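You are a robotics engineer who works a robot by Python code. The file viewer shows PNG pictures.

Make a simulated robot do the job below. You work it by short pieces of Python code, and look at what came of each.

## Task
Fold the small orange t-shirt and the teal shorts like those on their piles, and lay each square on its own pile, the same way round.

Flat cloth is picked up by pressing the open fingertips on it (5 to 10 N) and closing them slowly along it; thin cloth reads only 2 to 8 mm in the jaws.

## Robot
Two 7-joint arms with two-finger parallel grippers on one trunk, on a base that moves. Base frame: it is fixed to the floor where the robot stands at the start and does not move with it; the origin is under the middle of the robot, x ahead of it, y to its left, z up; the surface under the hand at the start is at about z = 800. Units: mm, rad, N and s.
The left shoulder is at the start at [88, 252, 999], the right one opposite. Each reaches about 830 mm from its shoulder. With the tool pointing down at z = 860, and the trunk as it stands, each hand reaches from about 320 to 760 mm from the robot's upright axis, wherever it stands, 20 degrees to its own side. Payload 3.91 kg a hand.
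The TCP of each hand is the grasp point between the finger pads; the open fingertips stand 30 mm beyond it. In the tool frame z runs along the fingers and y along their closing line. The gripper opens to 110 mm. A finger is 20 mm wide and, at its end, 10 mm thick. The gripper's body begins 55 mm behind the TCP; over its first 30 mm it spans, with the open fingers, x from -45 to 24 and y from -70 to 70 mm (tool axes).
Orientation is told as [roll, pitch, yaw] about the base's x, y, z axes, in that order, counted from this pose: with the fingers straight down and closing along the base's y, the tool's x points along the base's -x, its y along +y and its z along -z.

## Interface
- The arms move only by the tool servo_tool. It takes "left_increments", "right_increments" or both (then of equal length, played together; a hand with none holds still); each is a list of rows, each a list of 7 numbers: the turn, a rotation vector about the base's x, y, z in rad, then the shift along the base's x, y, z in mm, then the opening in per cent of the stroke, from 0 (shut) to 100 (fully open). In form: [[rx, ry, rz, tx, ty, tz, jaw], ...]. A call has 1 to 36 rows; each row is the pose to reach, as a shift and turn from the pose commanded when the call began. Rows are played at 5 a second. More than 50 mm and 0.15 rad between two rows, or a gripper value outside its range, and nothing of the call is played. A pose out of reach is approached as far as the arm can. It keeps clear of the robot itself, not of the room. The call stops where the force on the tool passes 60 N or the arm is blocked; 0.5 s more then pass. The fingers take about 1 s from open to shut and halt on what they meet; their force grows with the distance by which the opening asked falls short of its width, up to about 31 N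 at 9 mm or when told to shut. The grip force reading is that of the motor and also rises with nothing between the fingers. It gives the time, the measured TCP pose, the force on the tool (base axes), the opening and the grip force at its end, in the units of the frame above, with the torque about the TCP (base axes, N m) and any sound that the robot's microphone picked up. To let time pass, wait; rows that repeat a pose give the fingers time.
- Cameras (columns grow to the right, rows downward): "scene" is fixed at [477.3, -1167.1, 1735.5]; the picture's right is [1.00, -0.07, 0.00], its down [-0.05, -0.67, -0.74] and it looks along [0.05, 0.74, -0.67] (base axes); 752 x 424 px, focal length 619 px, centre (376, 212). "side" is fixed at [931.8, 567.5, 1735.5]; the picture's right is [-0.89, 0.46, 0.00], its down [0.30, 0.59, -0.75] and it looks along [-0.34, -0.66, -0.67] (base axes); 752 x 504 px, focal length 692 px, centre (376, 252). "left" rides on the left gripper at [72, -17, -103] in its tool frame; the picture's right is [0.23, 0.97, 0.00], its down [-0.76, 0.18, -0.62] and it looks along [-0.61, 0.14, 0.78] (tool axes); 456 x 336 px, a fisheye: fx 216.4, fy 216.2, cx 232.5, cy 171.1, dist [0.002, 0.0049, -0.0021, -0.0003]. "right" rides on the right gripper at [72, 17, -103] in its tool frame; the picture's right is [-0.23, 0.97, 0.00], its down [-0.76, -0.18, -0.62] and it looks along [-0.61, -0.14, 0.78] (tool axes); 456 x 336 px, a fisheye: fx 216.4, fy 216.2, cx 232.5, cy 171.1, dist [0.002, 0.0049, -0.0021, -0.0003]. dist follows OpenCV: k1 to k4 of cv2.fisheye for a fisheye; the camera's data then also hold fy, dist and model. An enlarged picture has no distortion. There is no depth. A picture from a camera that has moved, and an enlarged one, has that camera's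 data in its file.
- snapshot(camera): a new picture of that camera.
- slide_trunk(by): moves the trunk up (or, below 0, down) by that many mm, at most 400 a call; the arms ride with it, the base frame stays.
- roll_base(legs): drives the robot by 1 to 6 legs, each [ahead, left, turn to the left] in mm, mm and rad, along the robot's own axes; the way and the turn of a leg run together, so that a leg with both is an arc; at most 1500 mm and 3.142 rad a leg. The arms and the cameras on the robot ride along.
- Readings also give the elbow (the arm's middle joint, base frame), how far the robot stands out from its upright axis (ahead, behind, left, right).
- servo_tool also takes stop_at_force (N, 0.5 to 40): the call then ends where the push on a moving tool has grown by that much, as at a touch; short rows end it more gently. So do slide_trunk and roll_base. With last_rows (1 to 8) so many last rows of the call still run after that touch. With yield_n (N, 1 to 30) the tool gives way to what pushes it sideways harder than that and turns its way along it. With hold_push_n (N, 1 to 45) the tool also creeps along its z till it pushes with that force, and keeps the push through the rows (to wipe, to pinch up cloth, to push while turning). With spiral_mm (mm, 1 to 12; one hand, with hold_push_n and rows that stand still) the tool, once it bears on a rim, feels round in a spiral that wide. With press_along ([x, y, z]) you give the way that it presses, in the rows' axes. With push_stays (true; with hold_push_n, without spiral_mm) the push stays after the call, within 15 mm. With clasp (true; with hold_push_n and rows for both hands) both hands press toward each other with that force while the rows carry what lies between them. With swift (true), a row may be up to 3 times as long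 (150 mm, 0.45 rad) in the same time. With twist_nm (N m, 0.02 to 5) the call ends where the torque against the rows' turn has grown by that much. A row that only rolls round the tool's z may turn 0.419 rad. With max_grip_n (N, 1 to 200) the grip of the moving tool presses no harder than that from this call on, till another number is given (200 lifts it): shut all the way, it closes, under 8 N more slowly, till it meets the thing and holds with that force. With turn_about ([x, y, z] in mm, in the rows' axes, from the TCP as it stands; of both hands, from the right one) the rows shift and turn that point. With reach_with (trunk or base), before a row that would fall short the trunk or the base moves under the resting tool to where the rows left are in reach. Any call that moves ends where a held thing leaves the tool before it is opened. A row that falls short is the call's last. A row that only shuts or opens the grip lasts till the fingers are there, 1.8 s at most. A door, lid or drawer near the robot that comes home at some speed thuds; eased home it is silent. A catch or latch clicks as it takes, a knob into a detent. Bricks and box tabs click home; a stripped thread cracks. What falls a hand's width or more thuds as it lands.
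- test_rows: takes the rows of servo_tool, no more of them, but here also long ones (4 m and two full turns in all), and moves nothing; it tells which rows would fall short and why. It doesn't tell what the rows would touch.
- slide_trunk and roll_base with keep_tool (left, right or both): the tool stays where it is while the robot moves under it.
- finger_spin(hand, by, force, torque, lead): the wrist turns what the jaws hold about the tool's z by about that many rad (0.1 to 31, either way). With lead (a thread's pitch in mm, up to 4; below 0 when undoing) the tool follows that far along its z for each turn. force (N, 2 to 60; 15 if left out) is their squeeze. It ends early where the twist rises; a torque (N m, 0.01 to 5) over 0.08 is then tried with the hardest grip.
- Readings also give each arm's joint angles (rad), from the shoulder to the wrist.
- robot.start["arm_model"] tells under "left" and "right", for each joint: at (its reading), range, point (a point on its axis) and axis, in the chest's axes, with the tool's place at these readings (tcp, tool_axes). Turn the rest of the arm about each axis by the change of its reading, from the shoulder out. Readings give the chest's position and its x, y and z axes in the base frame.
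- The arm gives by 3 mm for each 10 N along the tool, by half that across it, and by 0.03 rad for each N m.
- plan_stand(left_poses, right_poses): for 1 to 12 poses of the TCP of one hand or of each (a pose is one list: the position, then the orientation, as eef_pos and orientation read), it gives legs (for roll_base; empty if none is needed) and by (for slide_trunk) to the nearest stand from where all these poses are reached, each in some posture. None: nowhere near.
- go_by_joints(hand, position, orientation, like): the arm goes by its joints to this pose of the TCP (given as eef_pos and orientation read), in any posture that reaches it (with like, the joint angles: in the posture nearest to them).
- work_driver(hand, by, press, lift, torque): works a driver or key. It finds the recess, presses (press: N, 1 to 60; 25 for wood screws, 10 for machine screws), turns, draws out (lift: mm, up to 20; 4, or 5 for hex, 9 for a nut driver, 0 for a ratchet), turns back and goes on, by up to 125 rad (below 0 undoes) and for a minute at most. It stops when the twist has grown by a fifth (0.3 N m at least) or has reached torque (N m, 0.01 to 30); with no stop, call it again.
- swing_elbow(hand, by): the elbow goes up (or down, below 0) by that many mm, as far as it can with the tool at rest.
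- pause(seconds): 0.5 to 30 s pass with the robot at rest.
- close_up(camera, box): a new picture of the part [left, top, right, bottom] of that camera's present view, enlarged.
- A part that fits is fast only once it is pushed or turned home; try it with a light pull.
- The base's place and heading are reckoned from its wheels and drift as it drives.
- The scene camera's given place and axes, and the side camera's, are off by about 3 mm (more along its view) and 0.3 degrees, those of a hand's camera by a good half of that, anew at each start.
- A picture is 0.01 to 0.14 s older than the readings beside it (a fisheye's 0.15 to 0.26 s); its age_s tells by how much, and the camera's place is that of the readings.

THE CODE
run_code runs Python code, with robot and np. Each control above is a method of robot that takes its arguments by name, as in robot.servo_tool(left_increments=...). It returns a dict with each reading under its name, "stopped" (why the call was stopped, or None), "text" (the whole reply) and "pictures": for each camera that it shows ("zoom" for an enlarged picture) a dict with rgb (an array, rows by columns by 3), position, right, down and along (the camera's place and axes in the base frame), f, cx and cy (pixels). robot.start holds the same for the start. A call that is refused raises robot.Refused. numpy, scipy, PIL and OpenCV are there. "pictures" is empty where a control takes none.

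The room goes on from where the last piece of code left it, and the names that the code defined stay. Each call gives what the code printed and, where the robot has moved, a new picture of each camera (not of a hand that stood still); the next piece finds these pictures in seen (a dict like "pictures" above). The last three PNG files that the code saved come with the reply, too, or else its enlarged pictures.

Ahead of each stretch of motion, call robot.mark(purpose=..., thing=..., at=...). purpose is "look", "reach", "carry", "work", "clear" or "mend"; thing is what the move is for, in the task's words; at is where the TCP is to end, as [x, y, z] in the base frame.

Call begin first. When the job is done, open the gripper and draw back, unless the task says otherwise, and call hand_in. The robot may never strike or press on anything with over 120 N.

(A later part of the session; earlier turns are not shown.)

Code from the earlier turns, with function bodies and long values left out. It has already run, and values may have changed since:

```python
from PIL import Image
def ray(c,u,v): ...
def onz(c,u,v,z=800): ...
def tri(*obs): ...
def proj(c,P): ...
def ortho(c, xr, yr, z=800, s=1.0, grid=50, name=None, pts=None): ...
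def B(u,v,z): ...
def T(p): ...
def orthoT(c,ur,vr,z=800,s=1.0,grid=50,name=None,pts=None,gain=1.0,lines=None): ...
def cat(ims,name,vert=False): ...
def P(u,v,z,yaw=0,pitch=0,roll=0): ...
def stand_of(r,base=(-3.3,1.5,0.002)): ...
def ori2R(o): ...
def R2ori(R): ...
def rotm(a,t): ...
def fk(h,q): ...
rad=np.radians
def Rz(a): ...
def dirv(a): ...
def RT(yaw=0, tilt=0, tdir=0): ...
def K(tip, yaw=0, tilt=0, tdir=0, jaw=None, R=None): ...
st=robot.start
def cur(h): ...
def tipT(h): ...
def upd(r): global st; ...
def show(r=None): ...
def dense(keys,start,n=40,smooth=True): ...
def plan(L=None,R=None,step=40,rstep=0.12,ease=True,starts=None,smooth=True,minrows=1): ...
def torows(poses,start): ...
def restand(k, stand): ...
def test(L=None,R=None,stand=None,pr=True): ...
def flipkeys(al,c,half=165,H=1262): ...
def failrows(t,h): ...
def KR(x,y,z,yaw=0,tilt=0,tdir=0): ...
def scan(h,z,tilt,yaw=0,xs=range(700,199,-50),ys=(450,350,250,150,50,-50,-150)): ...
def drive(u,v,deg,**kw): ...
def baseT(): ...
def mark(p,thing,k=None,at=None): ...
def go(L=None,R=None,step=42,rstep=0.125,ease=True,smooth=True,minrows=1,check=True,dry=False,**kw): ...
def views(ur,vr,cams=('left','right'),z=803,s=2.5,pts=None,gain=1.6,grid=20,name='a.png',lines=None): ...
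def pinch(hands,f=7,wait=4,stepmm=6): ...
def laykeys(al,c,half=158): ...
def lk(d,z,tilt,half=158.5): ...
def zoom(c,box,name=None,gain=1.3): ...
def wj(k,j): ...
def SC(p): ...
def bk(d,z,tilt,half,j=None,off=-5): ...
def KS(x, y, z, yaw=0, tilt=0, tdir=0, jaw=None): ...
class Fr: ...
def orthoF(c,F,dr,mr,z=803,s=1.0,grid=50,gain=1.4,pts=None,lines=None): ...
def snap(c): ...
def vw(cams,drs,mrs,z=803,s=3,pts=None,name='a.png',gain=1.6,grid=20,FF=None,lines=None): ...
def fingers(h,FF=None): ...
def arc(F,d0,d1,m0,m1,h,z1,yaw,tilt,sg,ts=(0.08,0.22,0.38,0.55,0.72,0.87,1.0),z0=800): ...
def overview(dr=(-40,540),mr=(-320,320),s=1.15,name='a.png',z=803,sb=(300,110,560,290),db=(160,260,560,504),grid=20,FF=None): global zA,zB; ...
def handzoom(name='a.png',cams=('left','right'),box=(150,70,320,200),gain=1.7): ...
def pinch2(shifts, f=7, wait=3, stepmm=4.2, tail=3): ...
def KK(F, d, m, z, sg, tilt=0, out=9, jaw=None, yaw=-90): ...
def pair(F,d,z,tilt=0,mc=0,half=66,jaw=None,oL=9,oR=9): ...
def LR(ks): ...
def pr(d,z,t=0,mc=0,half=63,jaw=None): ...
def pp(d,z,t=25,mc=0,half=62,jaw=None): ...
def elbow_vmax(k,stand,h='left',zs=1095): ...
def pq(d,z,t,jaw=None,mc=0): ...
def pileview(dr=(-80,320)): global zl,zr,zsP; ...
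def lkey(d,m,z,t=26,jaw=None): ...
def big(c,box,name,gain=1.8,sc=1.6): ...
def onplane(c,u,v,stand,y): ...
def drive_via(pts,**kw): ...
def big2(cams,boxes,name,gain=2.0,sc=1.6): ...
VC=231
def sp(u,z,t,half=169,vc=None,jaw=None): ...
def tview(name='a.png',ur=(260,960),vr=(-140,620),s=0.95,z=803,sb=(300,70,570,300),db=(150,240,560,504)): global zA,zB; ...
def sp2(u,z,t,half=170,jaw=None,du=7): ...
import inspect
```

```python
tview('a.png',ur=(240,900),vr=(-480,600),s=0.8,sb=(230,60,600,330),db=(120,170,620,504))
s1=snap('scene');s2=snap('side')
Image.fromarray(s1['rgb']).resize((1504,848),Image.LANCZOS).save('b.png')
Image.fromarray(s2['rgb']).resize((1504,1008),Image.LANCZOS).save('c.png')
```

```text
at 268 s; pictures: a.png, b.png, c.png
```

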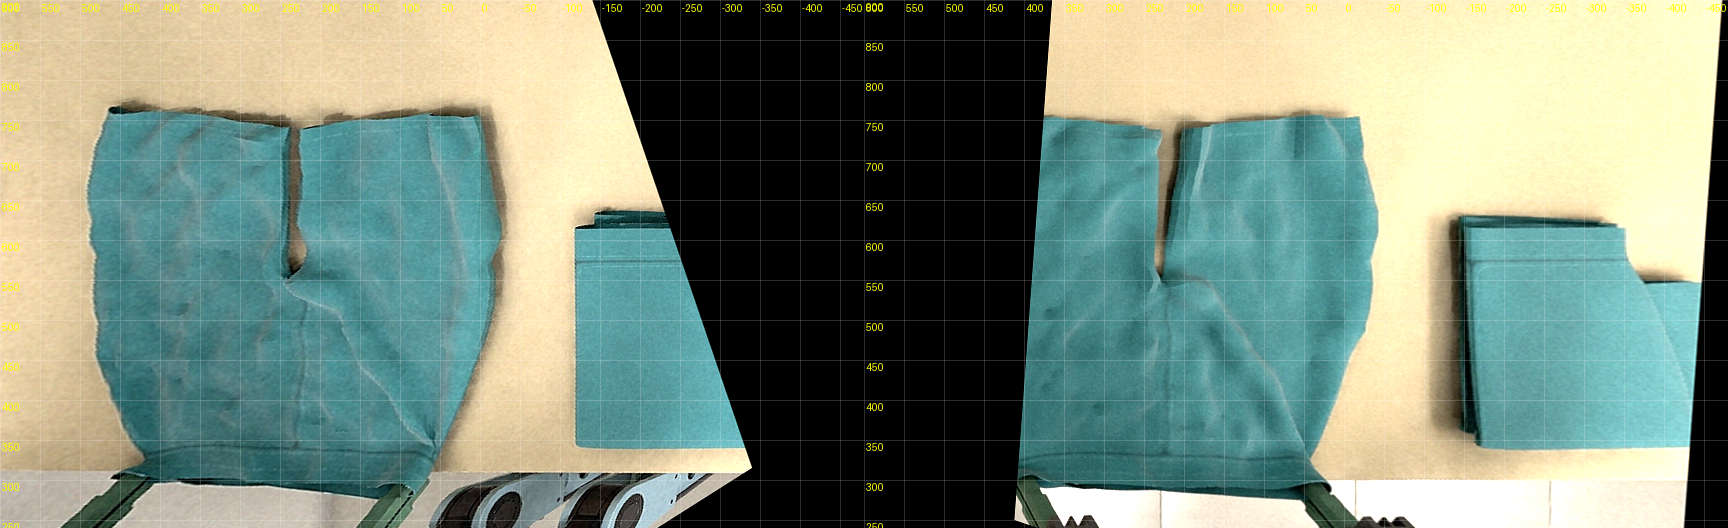

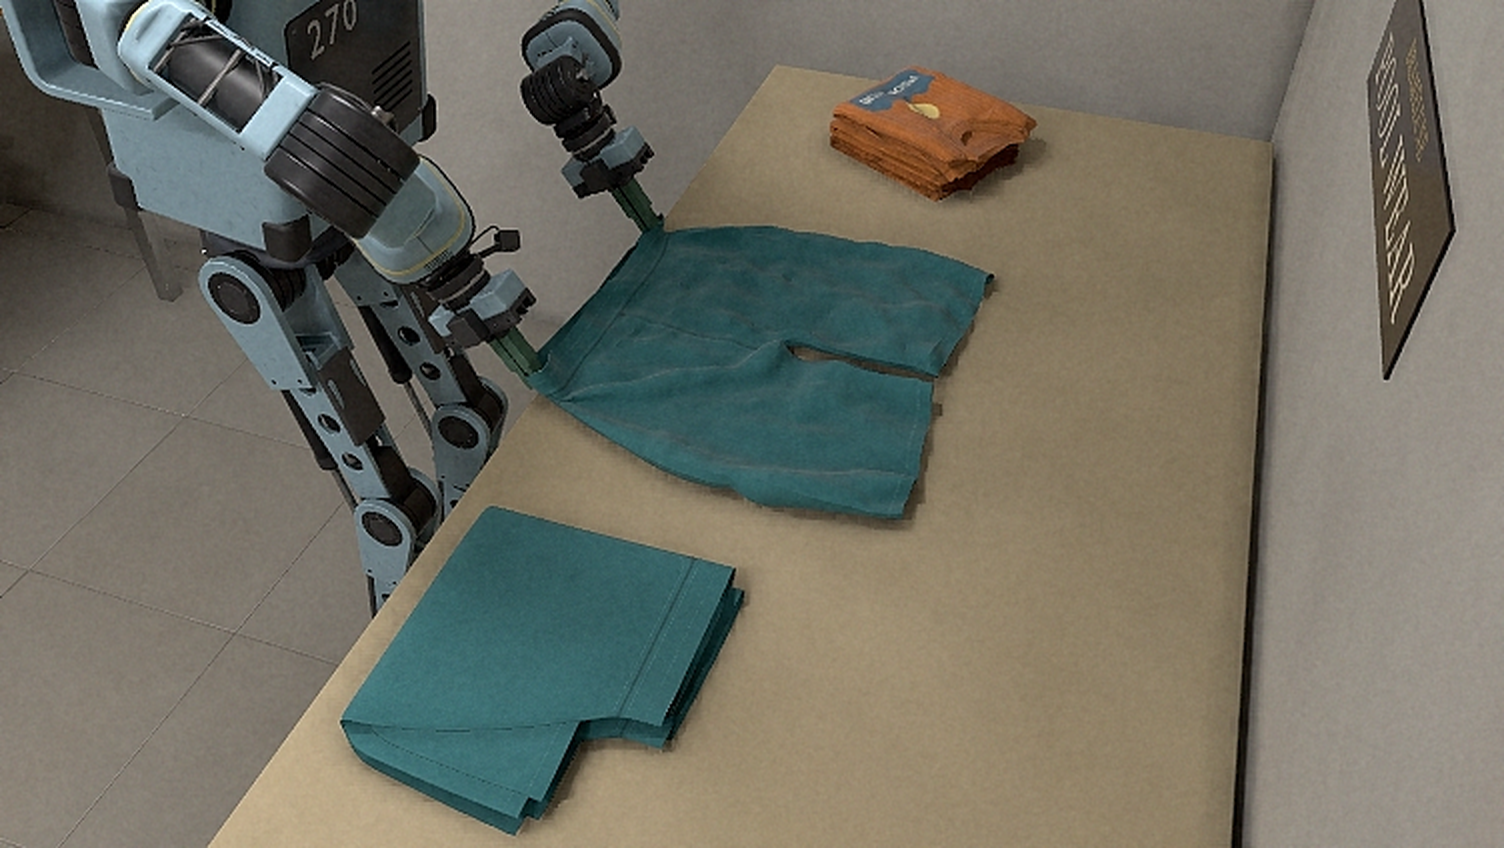

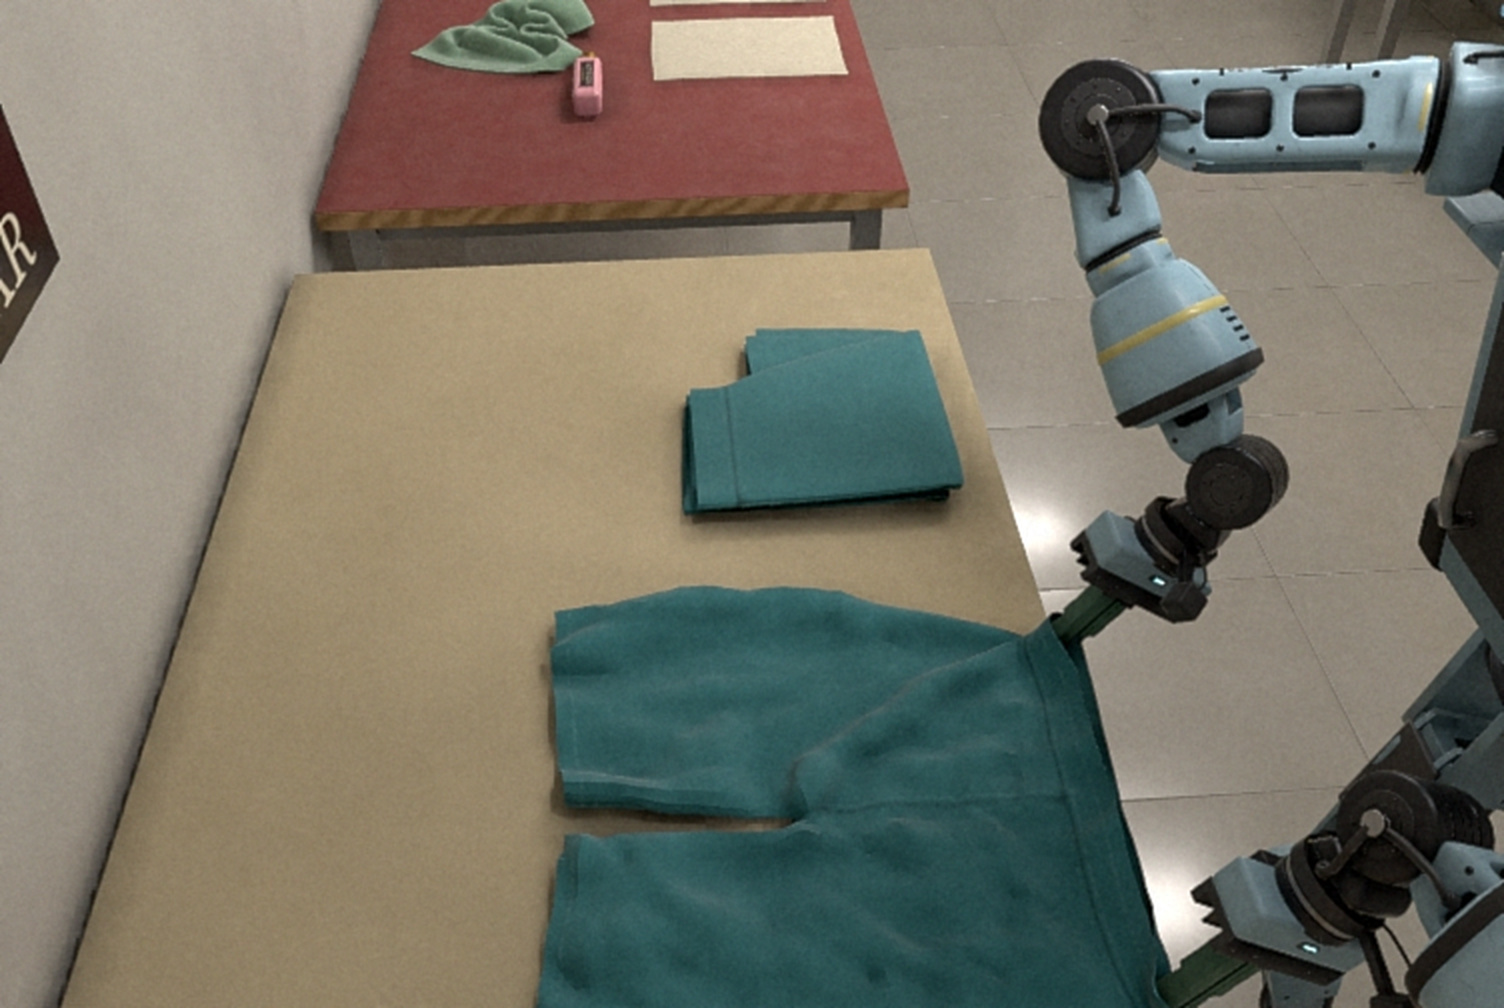

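```python
a=snap('left');b=snap('right')
cat([Image.fromarray(np.clip(x['rgb']*1.5,0,255).astype(np.uint8)).resize((912,672),Image.LANCZOS) for x in (a,b)],'a.png')
for h in('left','right'):
    m=robot.start['arm_model'][h]
    print(h,type(m), m.keys() if isinstance(m,dict) else len(m))
    try:
        for j in m['joints']: print(j['range'],j['axis'],j['point'])
    except Exception as e: print(m)
print(st.keys())
```

```text
left <class 'dict'> dict_keys(['at', 'range', 'point', 'axis', 'slides', 'tcp', 'tool_axes'])
{'at': [2.71695, 0.22096, -1.63747, 1.19276, 2.02598, -1.79821, 1.00932], 'range': [[-1.15192, 2.96706], [-0.40143, 2.56563], [-2.56563, 2.56563], [0.03491, 2.51327], [-2.86234, 2.86234], [-2.00713, 2.00713], [-3.00197, 3.00197]], 'point': [[20.0, 182.0, 0.0], [20.0, 252.0, 0.0], [60.1, 273.9, 88.8], [158.3, 295.7, 301.0], [196.2, 231.7, 371.9], [256.5, 59.6, 473.8], [288.9, 59.6, 429.3]], 'axis': [[0.0, -1.0, 0.0], [-0.9112, 0.0, 0.412], [-0.402, -0.2192, -0.889], [0.9031, 0.0651, -0.4244], [-0.2886, 0.8238, -0.4878], [-0.6826, -0.5343, -0.4985], [-0.589, -0.0016, 0.8081]], 'slides': [False, False, False, False, False, False, False], 'tcp': [368.4, 59.8, 320.2], 'tool_axes': [[-0.8081, -0.0022, -0.589], [-0.0027, 1.0, 0.0], [0.589, 0.0016, -0.8081]]}
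right <class 'dict'> dict_keys(['at', 'range', 'point', 'axis', 'slides', 'tcp', 'tool_axes'])
{'at': [2.94001, 0.7772, -1.28002, 1.97973, -0.67282, 2.00189, -1.64026], 'range': [[-1.15192, 2.96706], [-0.40143, 2.56563], [-2.56563, 2.56563], [0.03491, 2.51327], [-2.86234, 2.86234], [-2.00713, 2.00713], [-3.00197, 3.00197]], 'point': [[20.0, -182.0, 0.0], [20.0, -252.0, 0.0], [34.3, -322.0, 69.7], [63.1, -464.9, 253.9], [46.5, -387.0, 318.9], [6.6, -197.9, 398.1], [38.6, -197.8, 353.3]], 'axis': [[0.0, -1.0, 0.0], [0.9797, 0.0, -0.2003], [0.1428, -0.7013, 0.6984], [-0.9789, -0.2044, -0.0051], [-0.1911, 0.9055, 0.3789], [-0.8109, 0.0719, -0.5808], [0.5824, 0.0015, -0.8129]], 'slides': [False, False, False, False, False, False, False], 'tcp': [117.3, -197.6, 243.6], 'tool_axes': [[-0.8129, 0.0026, -0.5824], [0.0012, 1.0, 0.0027], [0.5824, 0.0015, -0.8129]]}
dict_keys(['stopped', 'text', 'time_s', 'left_eef_pos', 'left_orientation', 'left_ft_force', 'left_torque', 'left_gripper_width', 'left_grip_force', 'left_joint angles', 'left_elbow', 'right_eef_pos', 'right_orientation', 'right_ft_force', 'right_torque', 'right_gripper_width', 'right_grip_force', 'right_joint angles', 'right_elbow', 'trunk travel left (down, up)', 'robot x, y, heading', 'stands out', 'chest position', 'chest axes', 'pictures', 'arm_model', "left joints allow a turn about the tool's z of", "right joints allow a turn about the tool's z of", 'left_mean force', 'right_mean force', 'the left forearm leant on something, up to 25 N', 'stops so far', 'stopped in row 10 (left hand)', 'the left forearm leant on something, up to 9 N'])
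at 268 s; pictures: a.png
```

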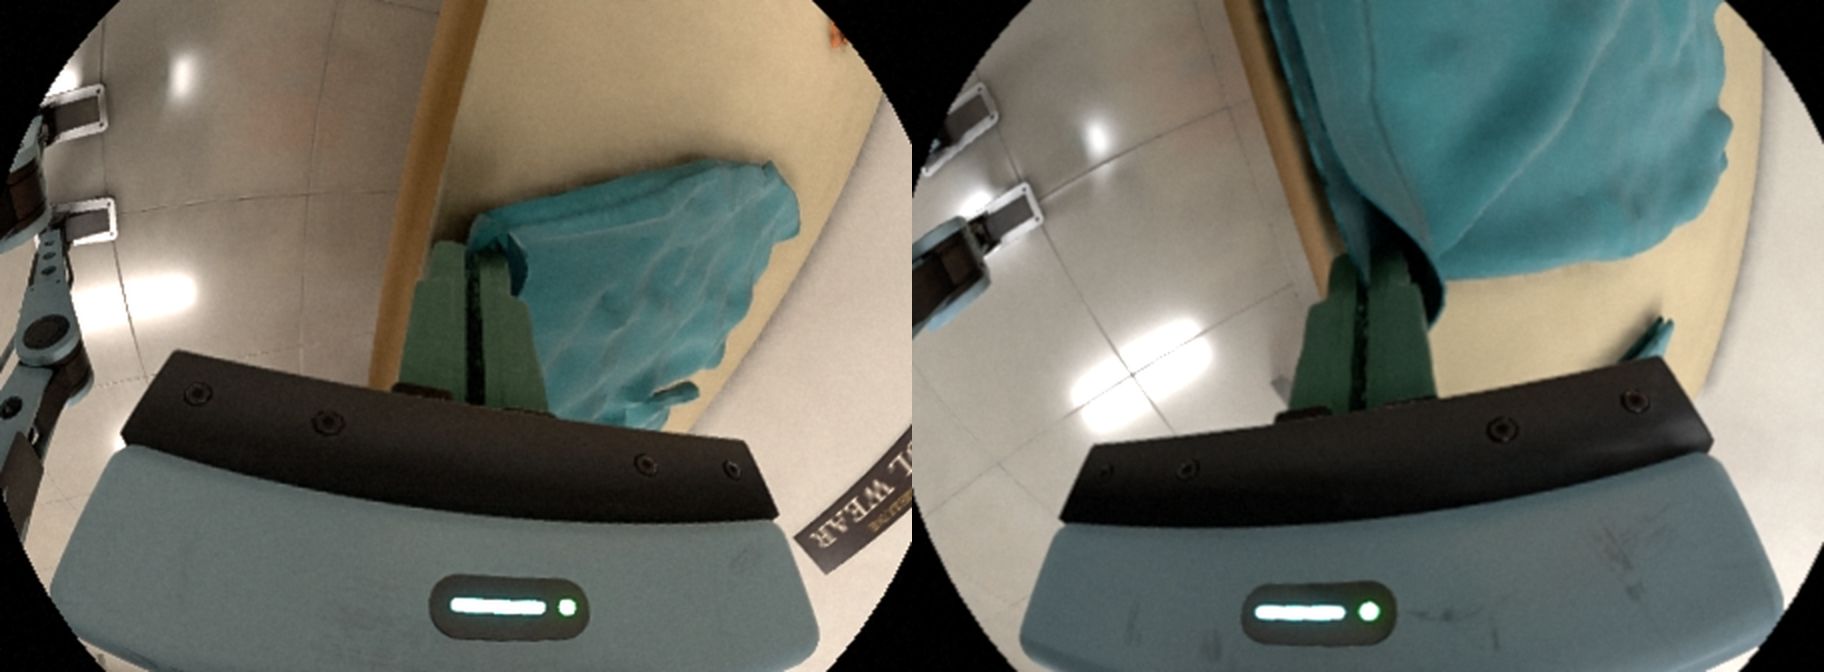

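```python
def back(h,d,jaw=None,dz=0):
    p,R_,j=cur(h);return (p-d*R_[:,2]+[0,0,dz],R_,jaw if jaw is not None else j)
kL=KS(290,110,1060,-30,0,0,46);kR=KS(420,-440,1060,-30,0,0,0)
Ls=[back('left',25,24),back('left',70,26),kL];Rs=[back('right',25,20),back('right',70,22),kR]
print(test(Ls,Rs,pr=False)[:400])
mark('clear','teal shorts',kL)
go([back('left',-3,24)],[back('right',-3,20)],minrows=3,ease=False)
Ls=[back('left',28,24),back('left',75,26),kL];Rs=[back('right',28,20),back('right',75,22),kR]
go(Ls,Rs);show()
tview('a.png',ur=(240,860),vr=(-160,560),s=1.15,sb=(230,60,600,330),db=(120,170,620,504))
```

```text
every row is in reach
t 273.8 stopped: None base [51.9, 230.3, -0.402]
  left tip [ 247.1  342.5 1059.7] F [0.1, 0.0, 0.5] w 46.1 g 0.0 q [ 1.43  0.56 -1.18  2.3   1.54 -1.9   1.16] elb [ 252.  635. 1180.]
  right tip [ 378.4 -207.7 1059.6] F [0.0, -0.1, -0.1] w 0.0 g 20.6 q [ 2.18  1.23 -2.06  1.77 -1.44  1.49 -2.12] elb [  95. -327. 1302.]
at 274 s; pictures: scene, right, left, side, a.png
```

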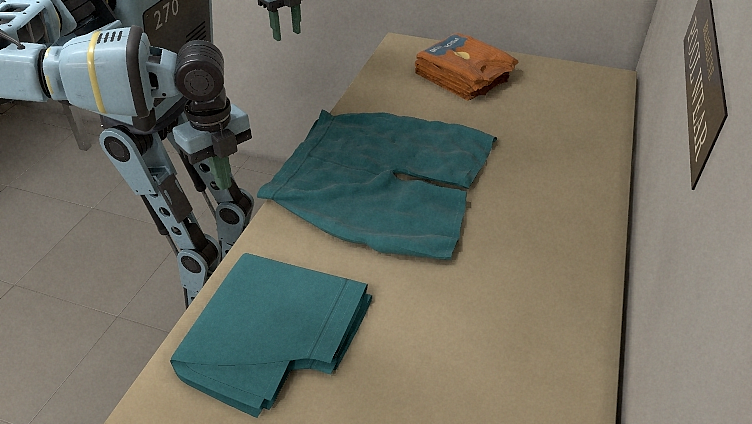

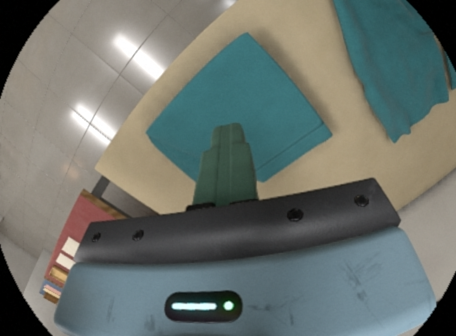

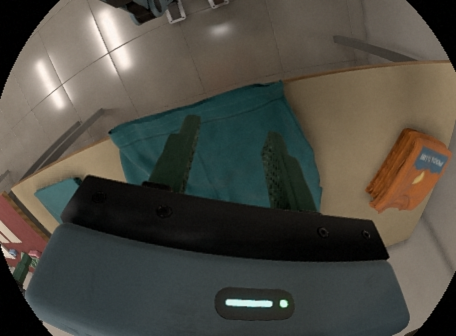

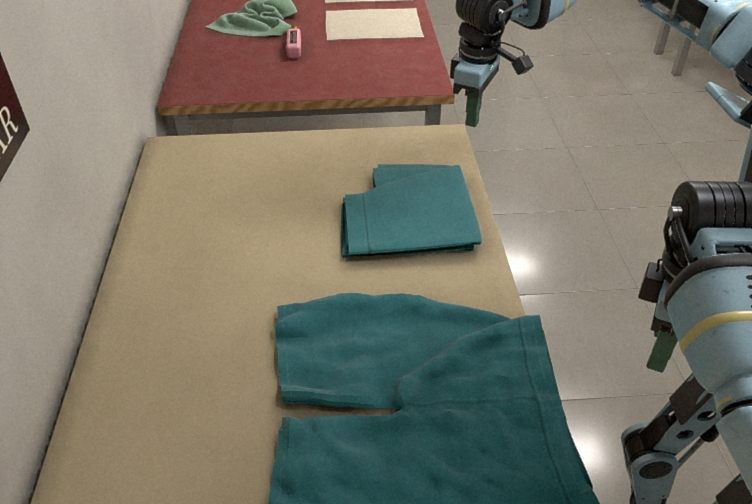

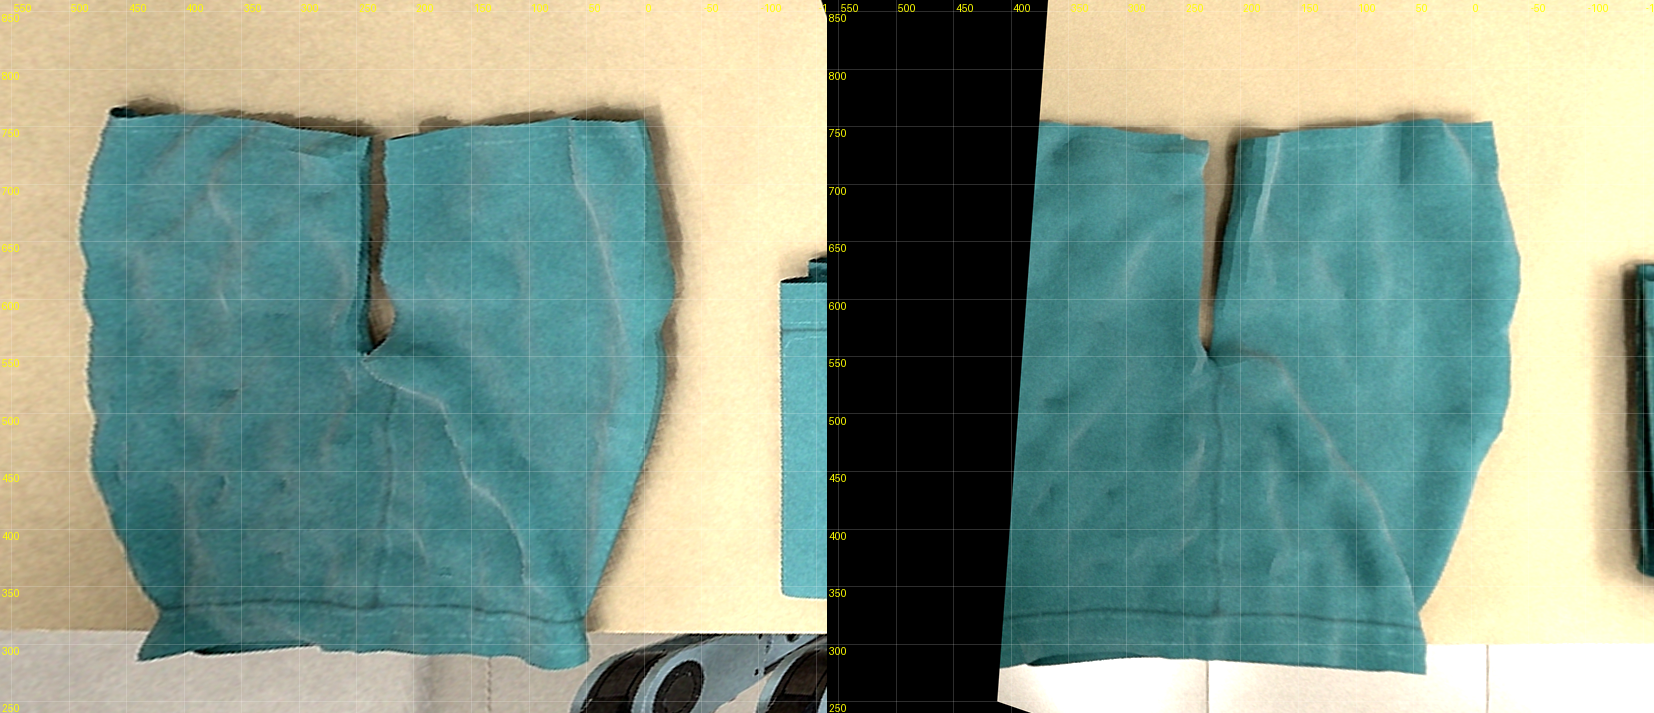

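```python
cR=snap('right');cL=snap('left')
zR=zoom('right',(120,10,350,190));zL=zoom('left',(90,50,340,230))
cat([orthoT(zR,(280,700),(-480,-60),z=822,s=1.8,grid=50,gain=1.5),orthoT(zL,(240,560),(0,520),z=803,s=1.8,grid=50,gain=2)],'a.png')
zs=zoom('side',(320,140,500,280));zc=zoom('scene',(150,230,400,424))
cat([orthoT(zs,(280,700),(-480,-60),z=822,s=1.8,grid=50,gain=1.6),orthoT(zc,(280,700),(-480,-60),z=822,s=1.8,grid=50,gain=1.6)],'b.png')
big2(['scene','side'],[(240,90,520,280),(250,280,620,504)],'c.png',1.7,3) if False else None
zc2=zoom('scene',(240,90,520,280));Image.fromarray(np.clip(zc2['rgb']*1.8,0,255).astype(np.uint8)).resize((1400,950),Image.LANCZOS).save('c.png')
```

```text
at 274 s; pictures: a.png, b.png, c.png
```

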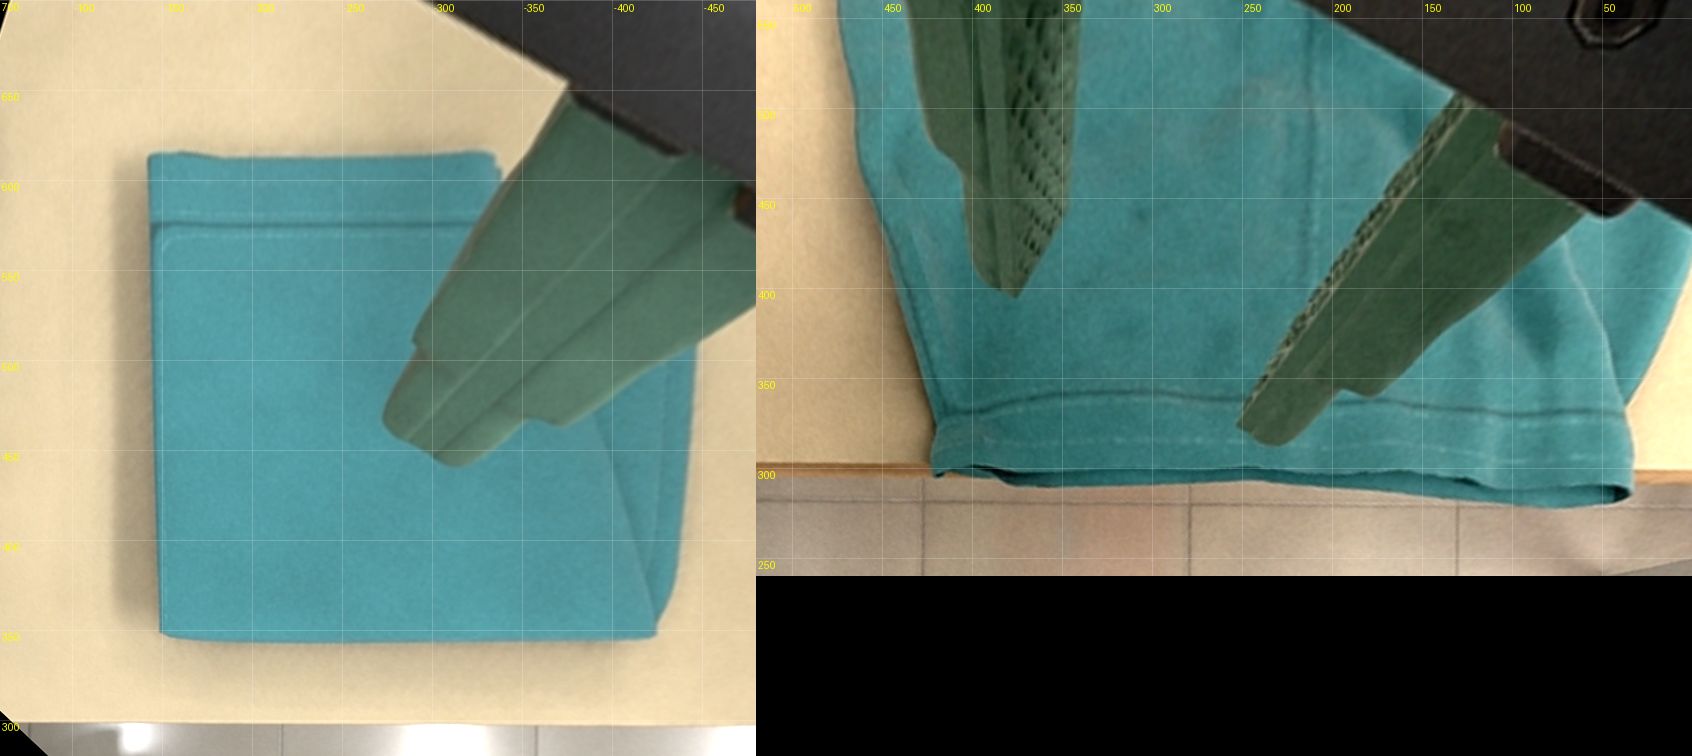

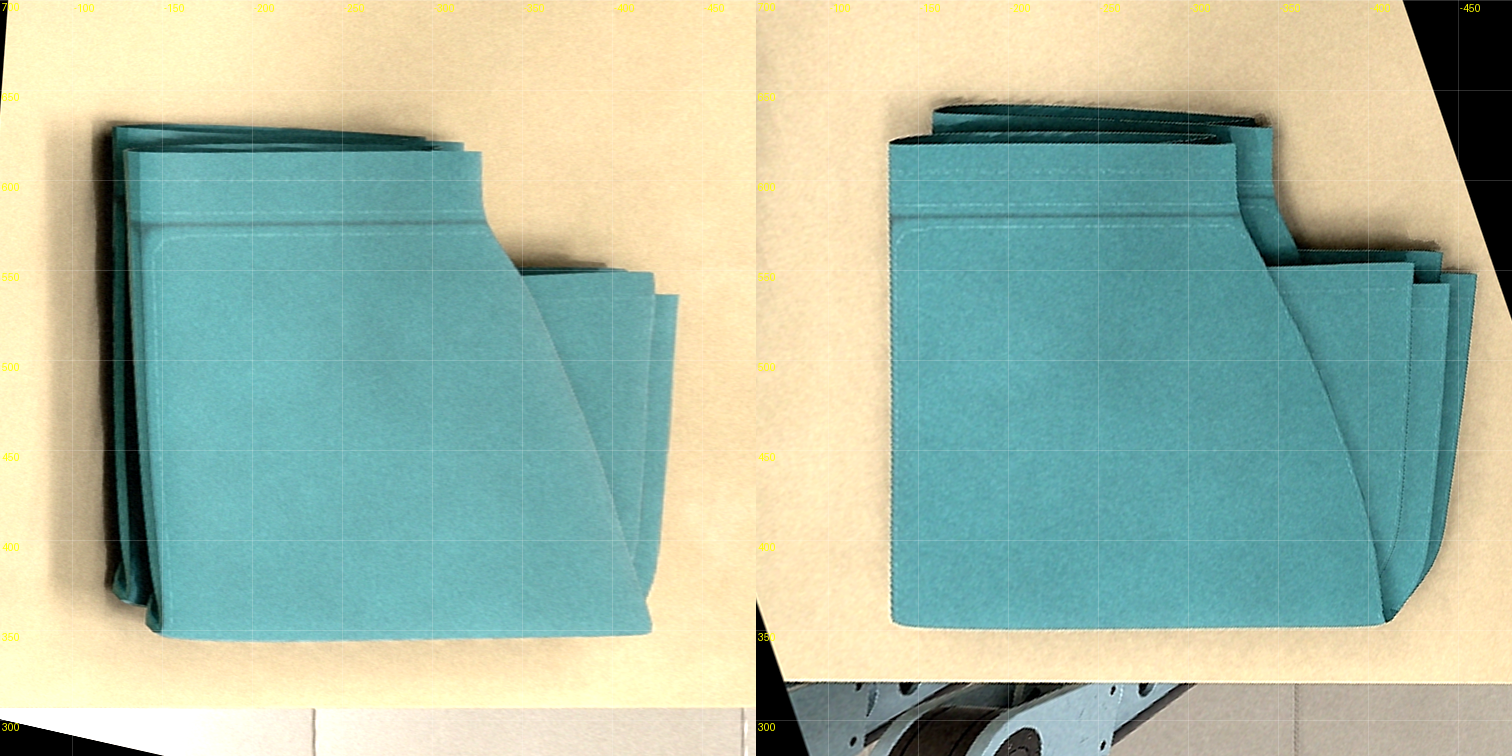

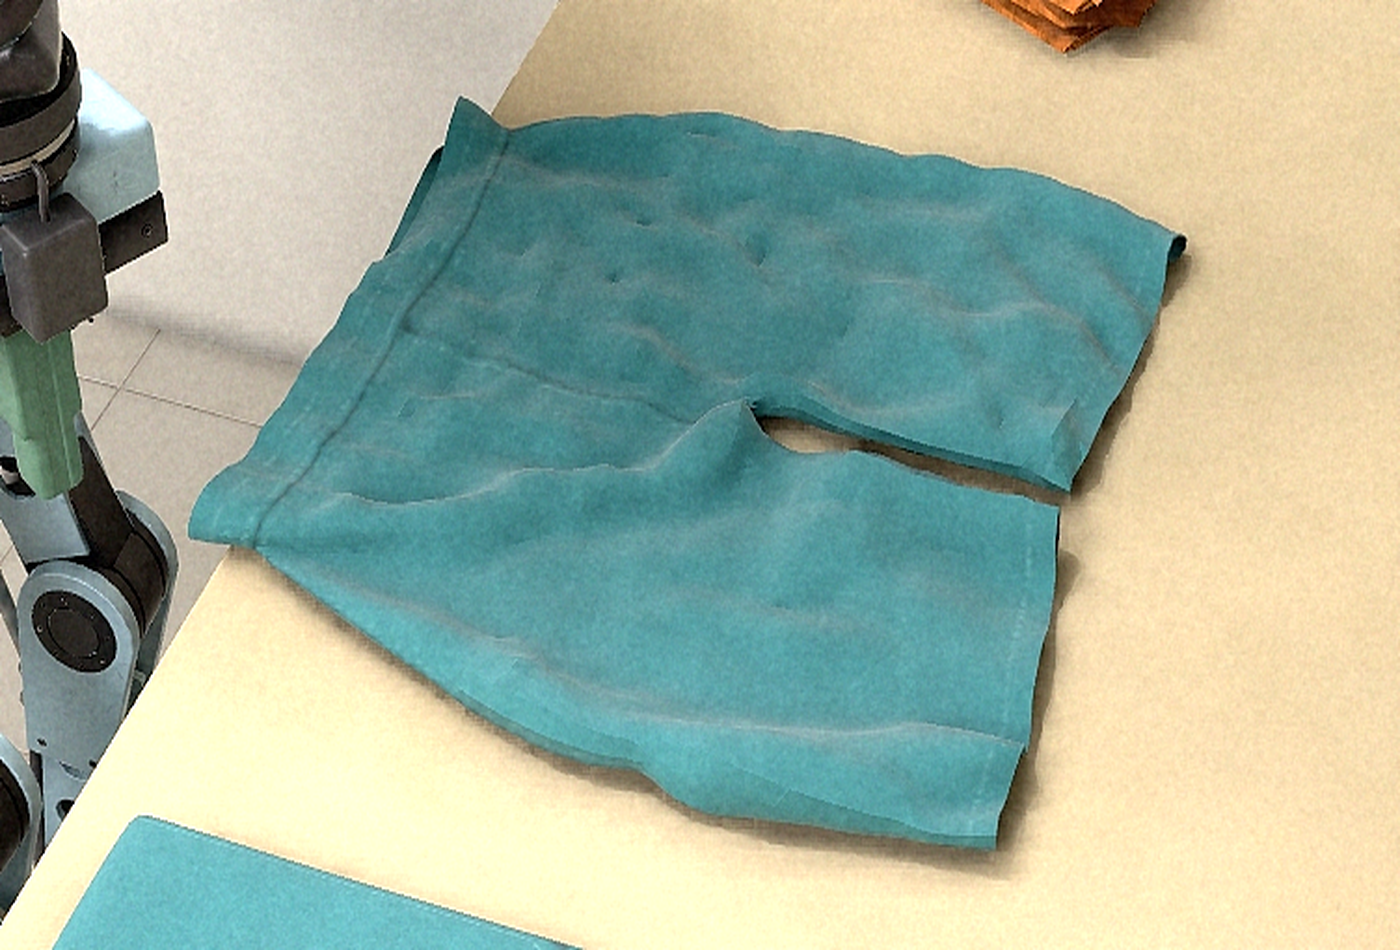

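```python
mark('reach','teal shorts',at=B(735,0,840))
upd(robot.slide_trunk(by=-150));show()
print(st['chest position'],st['trunk travel left (down, up)'],st['stands out'])
S1=(140,200,30)
test([K((325,410,900),0),K((325,410,800),0),K((325,345,940),0)],[K((735,0,805),0),K((738,-50,805),0),K((735,440,800),0),K((735,400,1020),0)],S1)
for S2 in[(130,50,10),(110,0,10),(110,-50,15),(130,-50,10)]:
    test([K((325,90,940),0),K((325,40,830),0,25,90),K((325,40,812),0,35,90)],[K((735,30,1020),0),K((735,-50,830),0,25,90),K((735,-50,812),0,35,90)],S2)
```

```text
t 276.1 stopped: None base [51.8, 230.3, -0.402]
  left tip [247.6 342.5 910.7] F [-0.2, -0.3, 0.4] w 46.1 g 0.1 q [ 1.76  0.48 -1.1   2.49  1.62 -2.    1.42] elb [ 321.  612. 1003.]
  right tip [ 378.2 -208.   910.3] F [-0.1, 0.4, -0.1] w 0.0 g 21.5 q [ 1.63  1.4  -0.94  2.   -1.58  1.76 -2.04] elb [ 109. -346. 1073.]
[99.7, 207.3, 1102.7] [-358.0, 157.0] [470.0, 300.0, 460.0, 650.0]
Traceback (most recent call last):
  File "code95", line 5, in <module>
    test([K((325,410,900),0),K((325,410,800),0),K((325,345,940),0)],[K((735,0,805),0),K((738,-50,805),0),K((735,440,800),0),K((735,400,1020),0)],S1)
    ~~~~^^^^^^^^^^^^^^^^^^^^^^^^^^^^^^^^^^^^^^^^^^^^^^^^^^^^^^^^^^^^^^^^^^^^^^^^^^^^^^^^^^^^^^^^^^^^^^^^^^^^^^^^^^^^^^^^^^^^^^^^^^^^^^^^^^^^^^^^^^^^
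  File "code7", line 66, in test
    t=robot.test_rows(**a)['text']
      ~~~~~~~~~~~~~~~^^^^^
Refused: give rows for one hand, or as many for the one as for the other
at 276 s; pictures: scene, right, left, side
```

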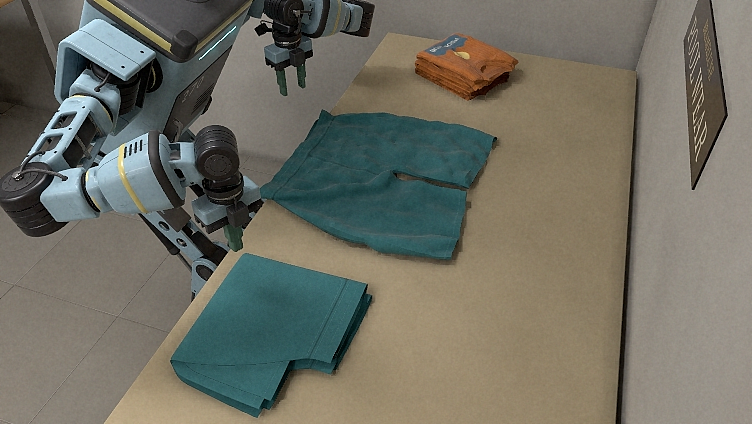

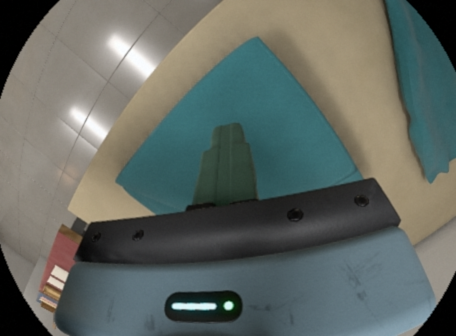

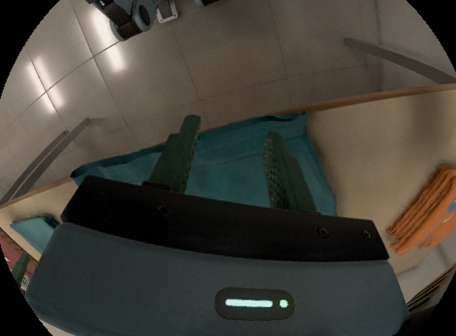

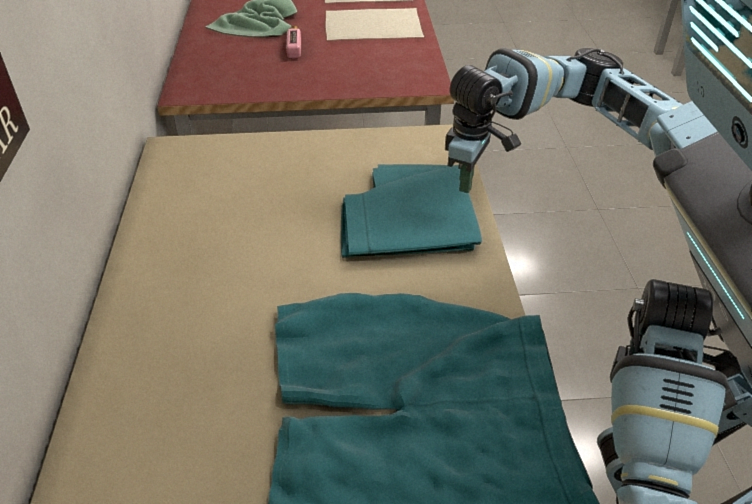

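```python
S1=(140,200,30)
test([K((325,410,900),0),K((325,410,900),0),K((325,410,800),0),K((325,345,940),0)],[K((735,0,805),0),K((738,-50,805),0),K((735,440,800),0),K((735,400,1020),0)],S1)
for S2 in[(130,50,10),(110,0,10),(110,-50,15),(130,-50,10),(90,-50,10)]:
    test([K((325,90,940),0),K((325,40,830),0,25,90),K((325,40,812),0,35,90)],[K((735,30,1020),0),K((735,-50,830),0,25,90),K((735,-50,812),0,35,90)],S2)
```

```text
(140, 200, 30) left hand would fall short: row 3, 4 (row 3: joint 4 at its end (1 is at the shoulder); short by 100.0 mm and 0.0 rad; the last pose is in reach with the trunk moved by 100.0 mm; with reach_with the robot looks for a place from which the rows are in reach)
(130, 50, 10) left hand would fall short: row 1, 2, 3 (row 1: the arm would meet the robot's body; short by 101.0 mm and 0.244 rad; no clear posture reaches the last pose from here; it does with the base -71.0 mm ahead and -71.0 to the left; it does with the tool turned by [-0.07, 0.227, 0.105] rad about the base axes; with reach_with the robot looks for a place from which the rows are in reach)
(110, 0, 10) left hand would fall short: row 1, 2 (row 1: the arm would meet the robot's body; short by 56.0 mm and 0.209 rad; another posture of the arm reaches the last pose; with reach_with the robot looks for a place from which the rows are in reach)
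(110, -50, 15) left hand would fall short: row 1, 2 (row 1: the arm would meet the robot's body; short by 31.0 mm and 0.14 rad; another posture of the arm reaches the last pose; with reach_with the robot looks for a place from which the rows are in reach)
(130, -50, 10) left hand would fall short: row 1, 2, 3 (row 1: joint 4, 6 at its end (1 is at the shoulder); short by 68.0 mm and 0.297 rad; another posture of the arm reaches the last pose; with reach_with the robot looks for a place from which the rows are in reach)
(90, -50, 10) left hand would fall short: row 1, 2 (row 1: joint 4 at its end (1 is at the shoulder); short by 24.0 mm and 0.175 rad; another posture of the arm reaches the last pose; with reach_with the robot looks for a place from which the rows are in reach)
at 276 s; pictures: scene, side
```

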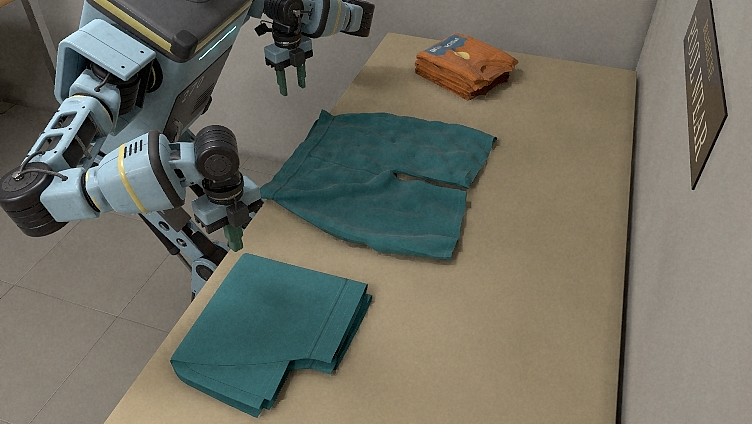

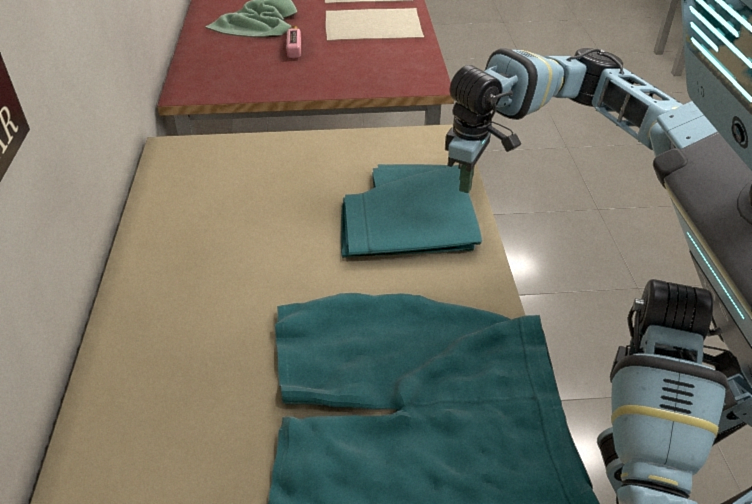

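```python
def tst(L,R,step=70,rstep=0.2):
    pl=plan(L,R,step,rstep,False,smooth=False)
    n=len(next(iter(pl.values())))
    if n>36: return tst(L,R,step*1.3,rstep*1.3)
    a={h+'_increments':torows(pl[h],cur(h)) for h in pl}
    return n,robot.test_rows(**a)['text']
VCo=217
def stand2(S1,pL1,pR1,pL2,pR2):
    a1=np.degrees(np.arctan2(pR1[1]-pL1[1],pR1[0]-pL1[0]));a2=np.degrees(np.arctan2(pR2[1]-pL2[1],pR2[0]-pL2[0]))
    d=rad(a2-a1);M=np.array([[np.cos(d),-np.sin(d)],[np.sin(d),np.cos(d)]])
    b=np.array(pL2[:2])+M@(np.array(S1[:2])-np.array(pL1[:2]))
    return (round(b[0],1),round(b[1],1),round(S1[2]+a2-a1,1))
def foldtest(S1,tl=20,tr=30,mL=150,mR=215):
    S2=stand2(S1,(325,VCo+mL),(735,VCo+mR),(325,VCo-mL),(735,VCo-mR))
    L1=[K((325,410,900),0),K((325,410,900),0),K((325,410,800),0),K((325,VCo+mL,905),0)]
    R1=[K((735,0,805),0),K((735,440,860),0),K((735,440,800),0),K((735,VCo+mR,960),0)]
    L2=[K((325,VCo-180,850),0,tl*.6,90),K((325,VCo-185,812),0,tl,90)]
    R2=[K((735,VCo-260,870),0,tr*.6,90),K((735,VCo-272,812),0,tr,90)]
    n,t=tst([restand(k,S1) for k in L1]+[restand(k,S2) for k in L2],[restand(k,S1) for k in R1]+[restand(k,S2) for k in R2])
    print(S1,S2,n,t[:330])
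def stand_for(p,x,y,deg):
    q=np.array(p[:2])-dirv(deg)[:2]*x-dirv(deg+90)[:2]*y
    return (round(q[0]),round(q[1]),deg)
for deg,x,y in[(40,340,20),(45,330,0),(50,330,-10),(50,350,20),(55,350,0),(55,370,40),(60,380,20),(45,360,50)]:
    foldtest(stand_for((325,410),x,y,deg))
```

```text
(77, 176, 40) (np.float64(30.1), np.float64(-37.9), np.float64(22.0)) 16 every row is in reach
(92, 177, 45) (np.float64(44.7), np.float64(-41.6), np.float64(27.0)) 17 every row is in reach
(105, 164, 50) (np.float64(53.0), np.float64(-58.0), np.float64(32.0)) 17 every row is in reach
(115, 129, 50) (np.float64(51.7), np.float64(-94.4), np.float64(32.0)) 17 every row is in reach
(124, 123, 55) (np.float64(58.4), np.float64(-102.9), np.float64(37.0)) 17 every row is in reach
(146, 84, 55) (np.float64(67.2), np.float64(-146.8), np.float64(37.0)) 17 every row is in reach
(152, 71, 60) (np.float64(68.9), np.float64(-161.0), np.float64(42.0)) 17 every row is in reach
(106, 120, 45) (np.float64(40.3), np.float64(-100.2), np.float64(27.0)) 16 every row is in reach
at 276 s; pictures: scene, side
```

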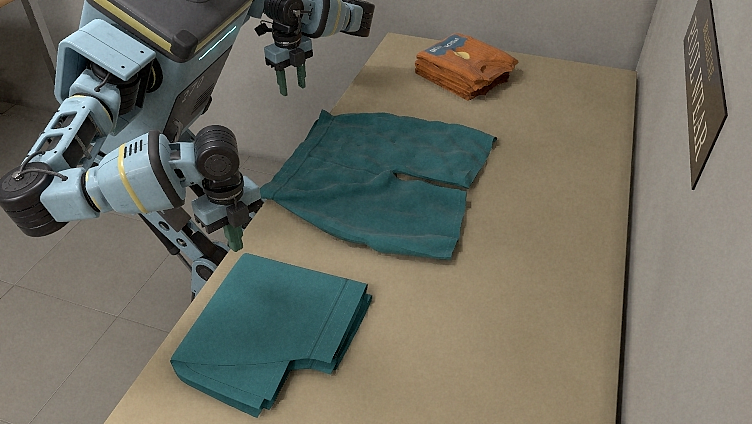

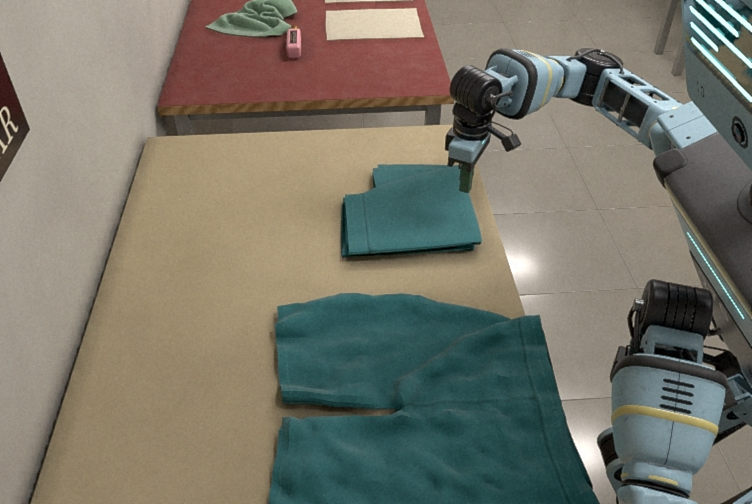

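```python
S1=(105,145,46);foldtest(S1)
mark('reach','teal shorts',at=B(735,0,870))
drive(*S1);show()
go([K((325,408,880),0,jaw=48)],[K((733,5,845),0,jaw=0)]);show()
zL=snap('left');zR=snap('right')
cat([orthoT(zL,(260,420),(320,480),z=806,s=4,grid=20,gain=1.8),orthoT(zR,(620,820),(-100,100),z=806,s=3.2,grid=20,gain=1.6)],'a.png')
```

```text
(105, 145, 46) (np.float64(47.1), np.float64(-76.1), np.float64(28.0)) 16 every row is in reach
t 279.0 stopped: None base [150.1, 89.8, 0.43]
  left tip [218.  433.9 909.8] F [0.1, -0.2, 0.4] w 46.1 g 0.1 q [ 1.76  0.48 -1.1   2.49  1.62 -2.    1.42] elb [  69.  671. 1002.]
  right tip [711.3 156.6 909.2] F [0.0, 0.0, 0.3] w 0.0 g 20.6 q [ 1.63  1.4  -0.94  2.   -1.58  1.76 -2.04] elb [ 630. -134. 1073.]
t 280.6 stopped: None base [150.2, 89.7, 0.43]
  left tip [324.9 408.2 880.3] F [-0.5, -0.2, 0.5] w 46.1 g 0.2 q [ 2.    0.29 -1.45  2.14  1.53 -1.7   1.02] elb [ 139.  651. 1063.]
  right tip [733.2   5.2 845. ] F [0.2, -0.2, 0.2] w 0.0 g 21.3 q [ 1.46  1.85 -1.16  2.   -1.5   1.31 -2.14] elb [ 549. -230. 1142.]
at 281 s; pictures: scene, right, left, side, a.png
```

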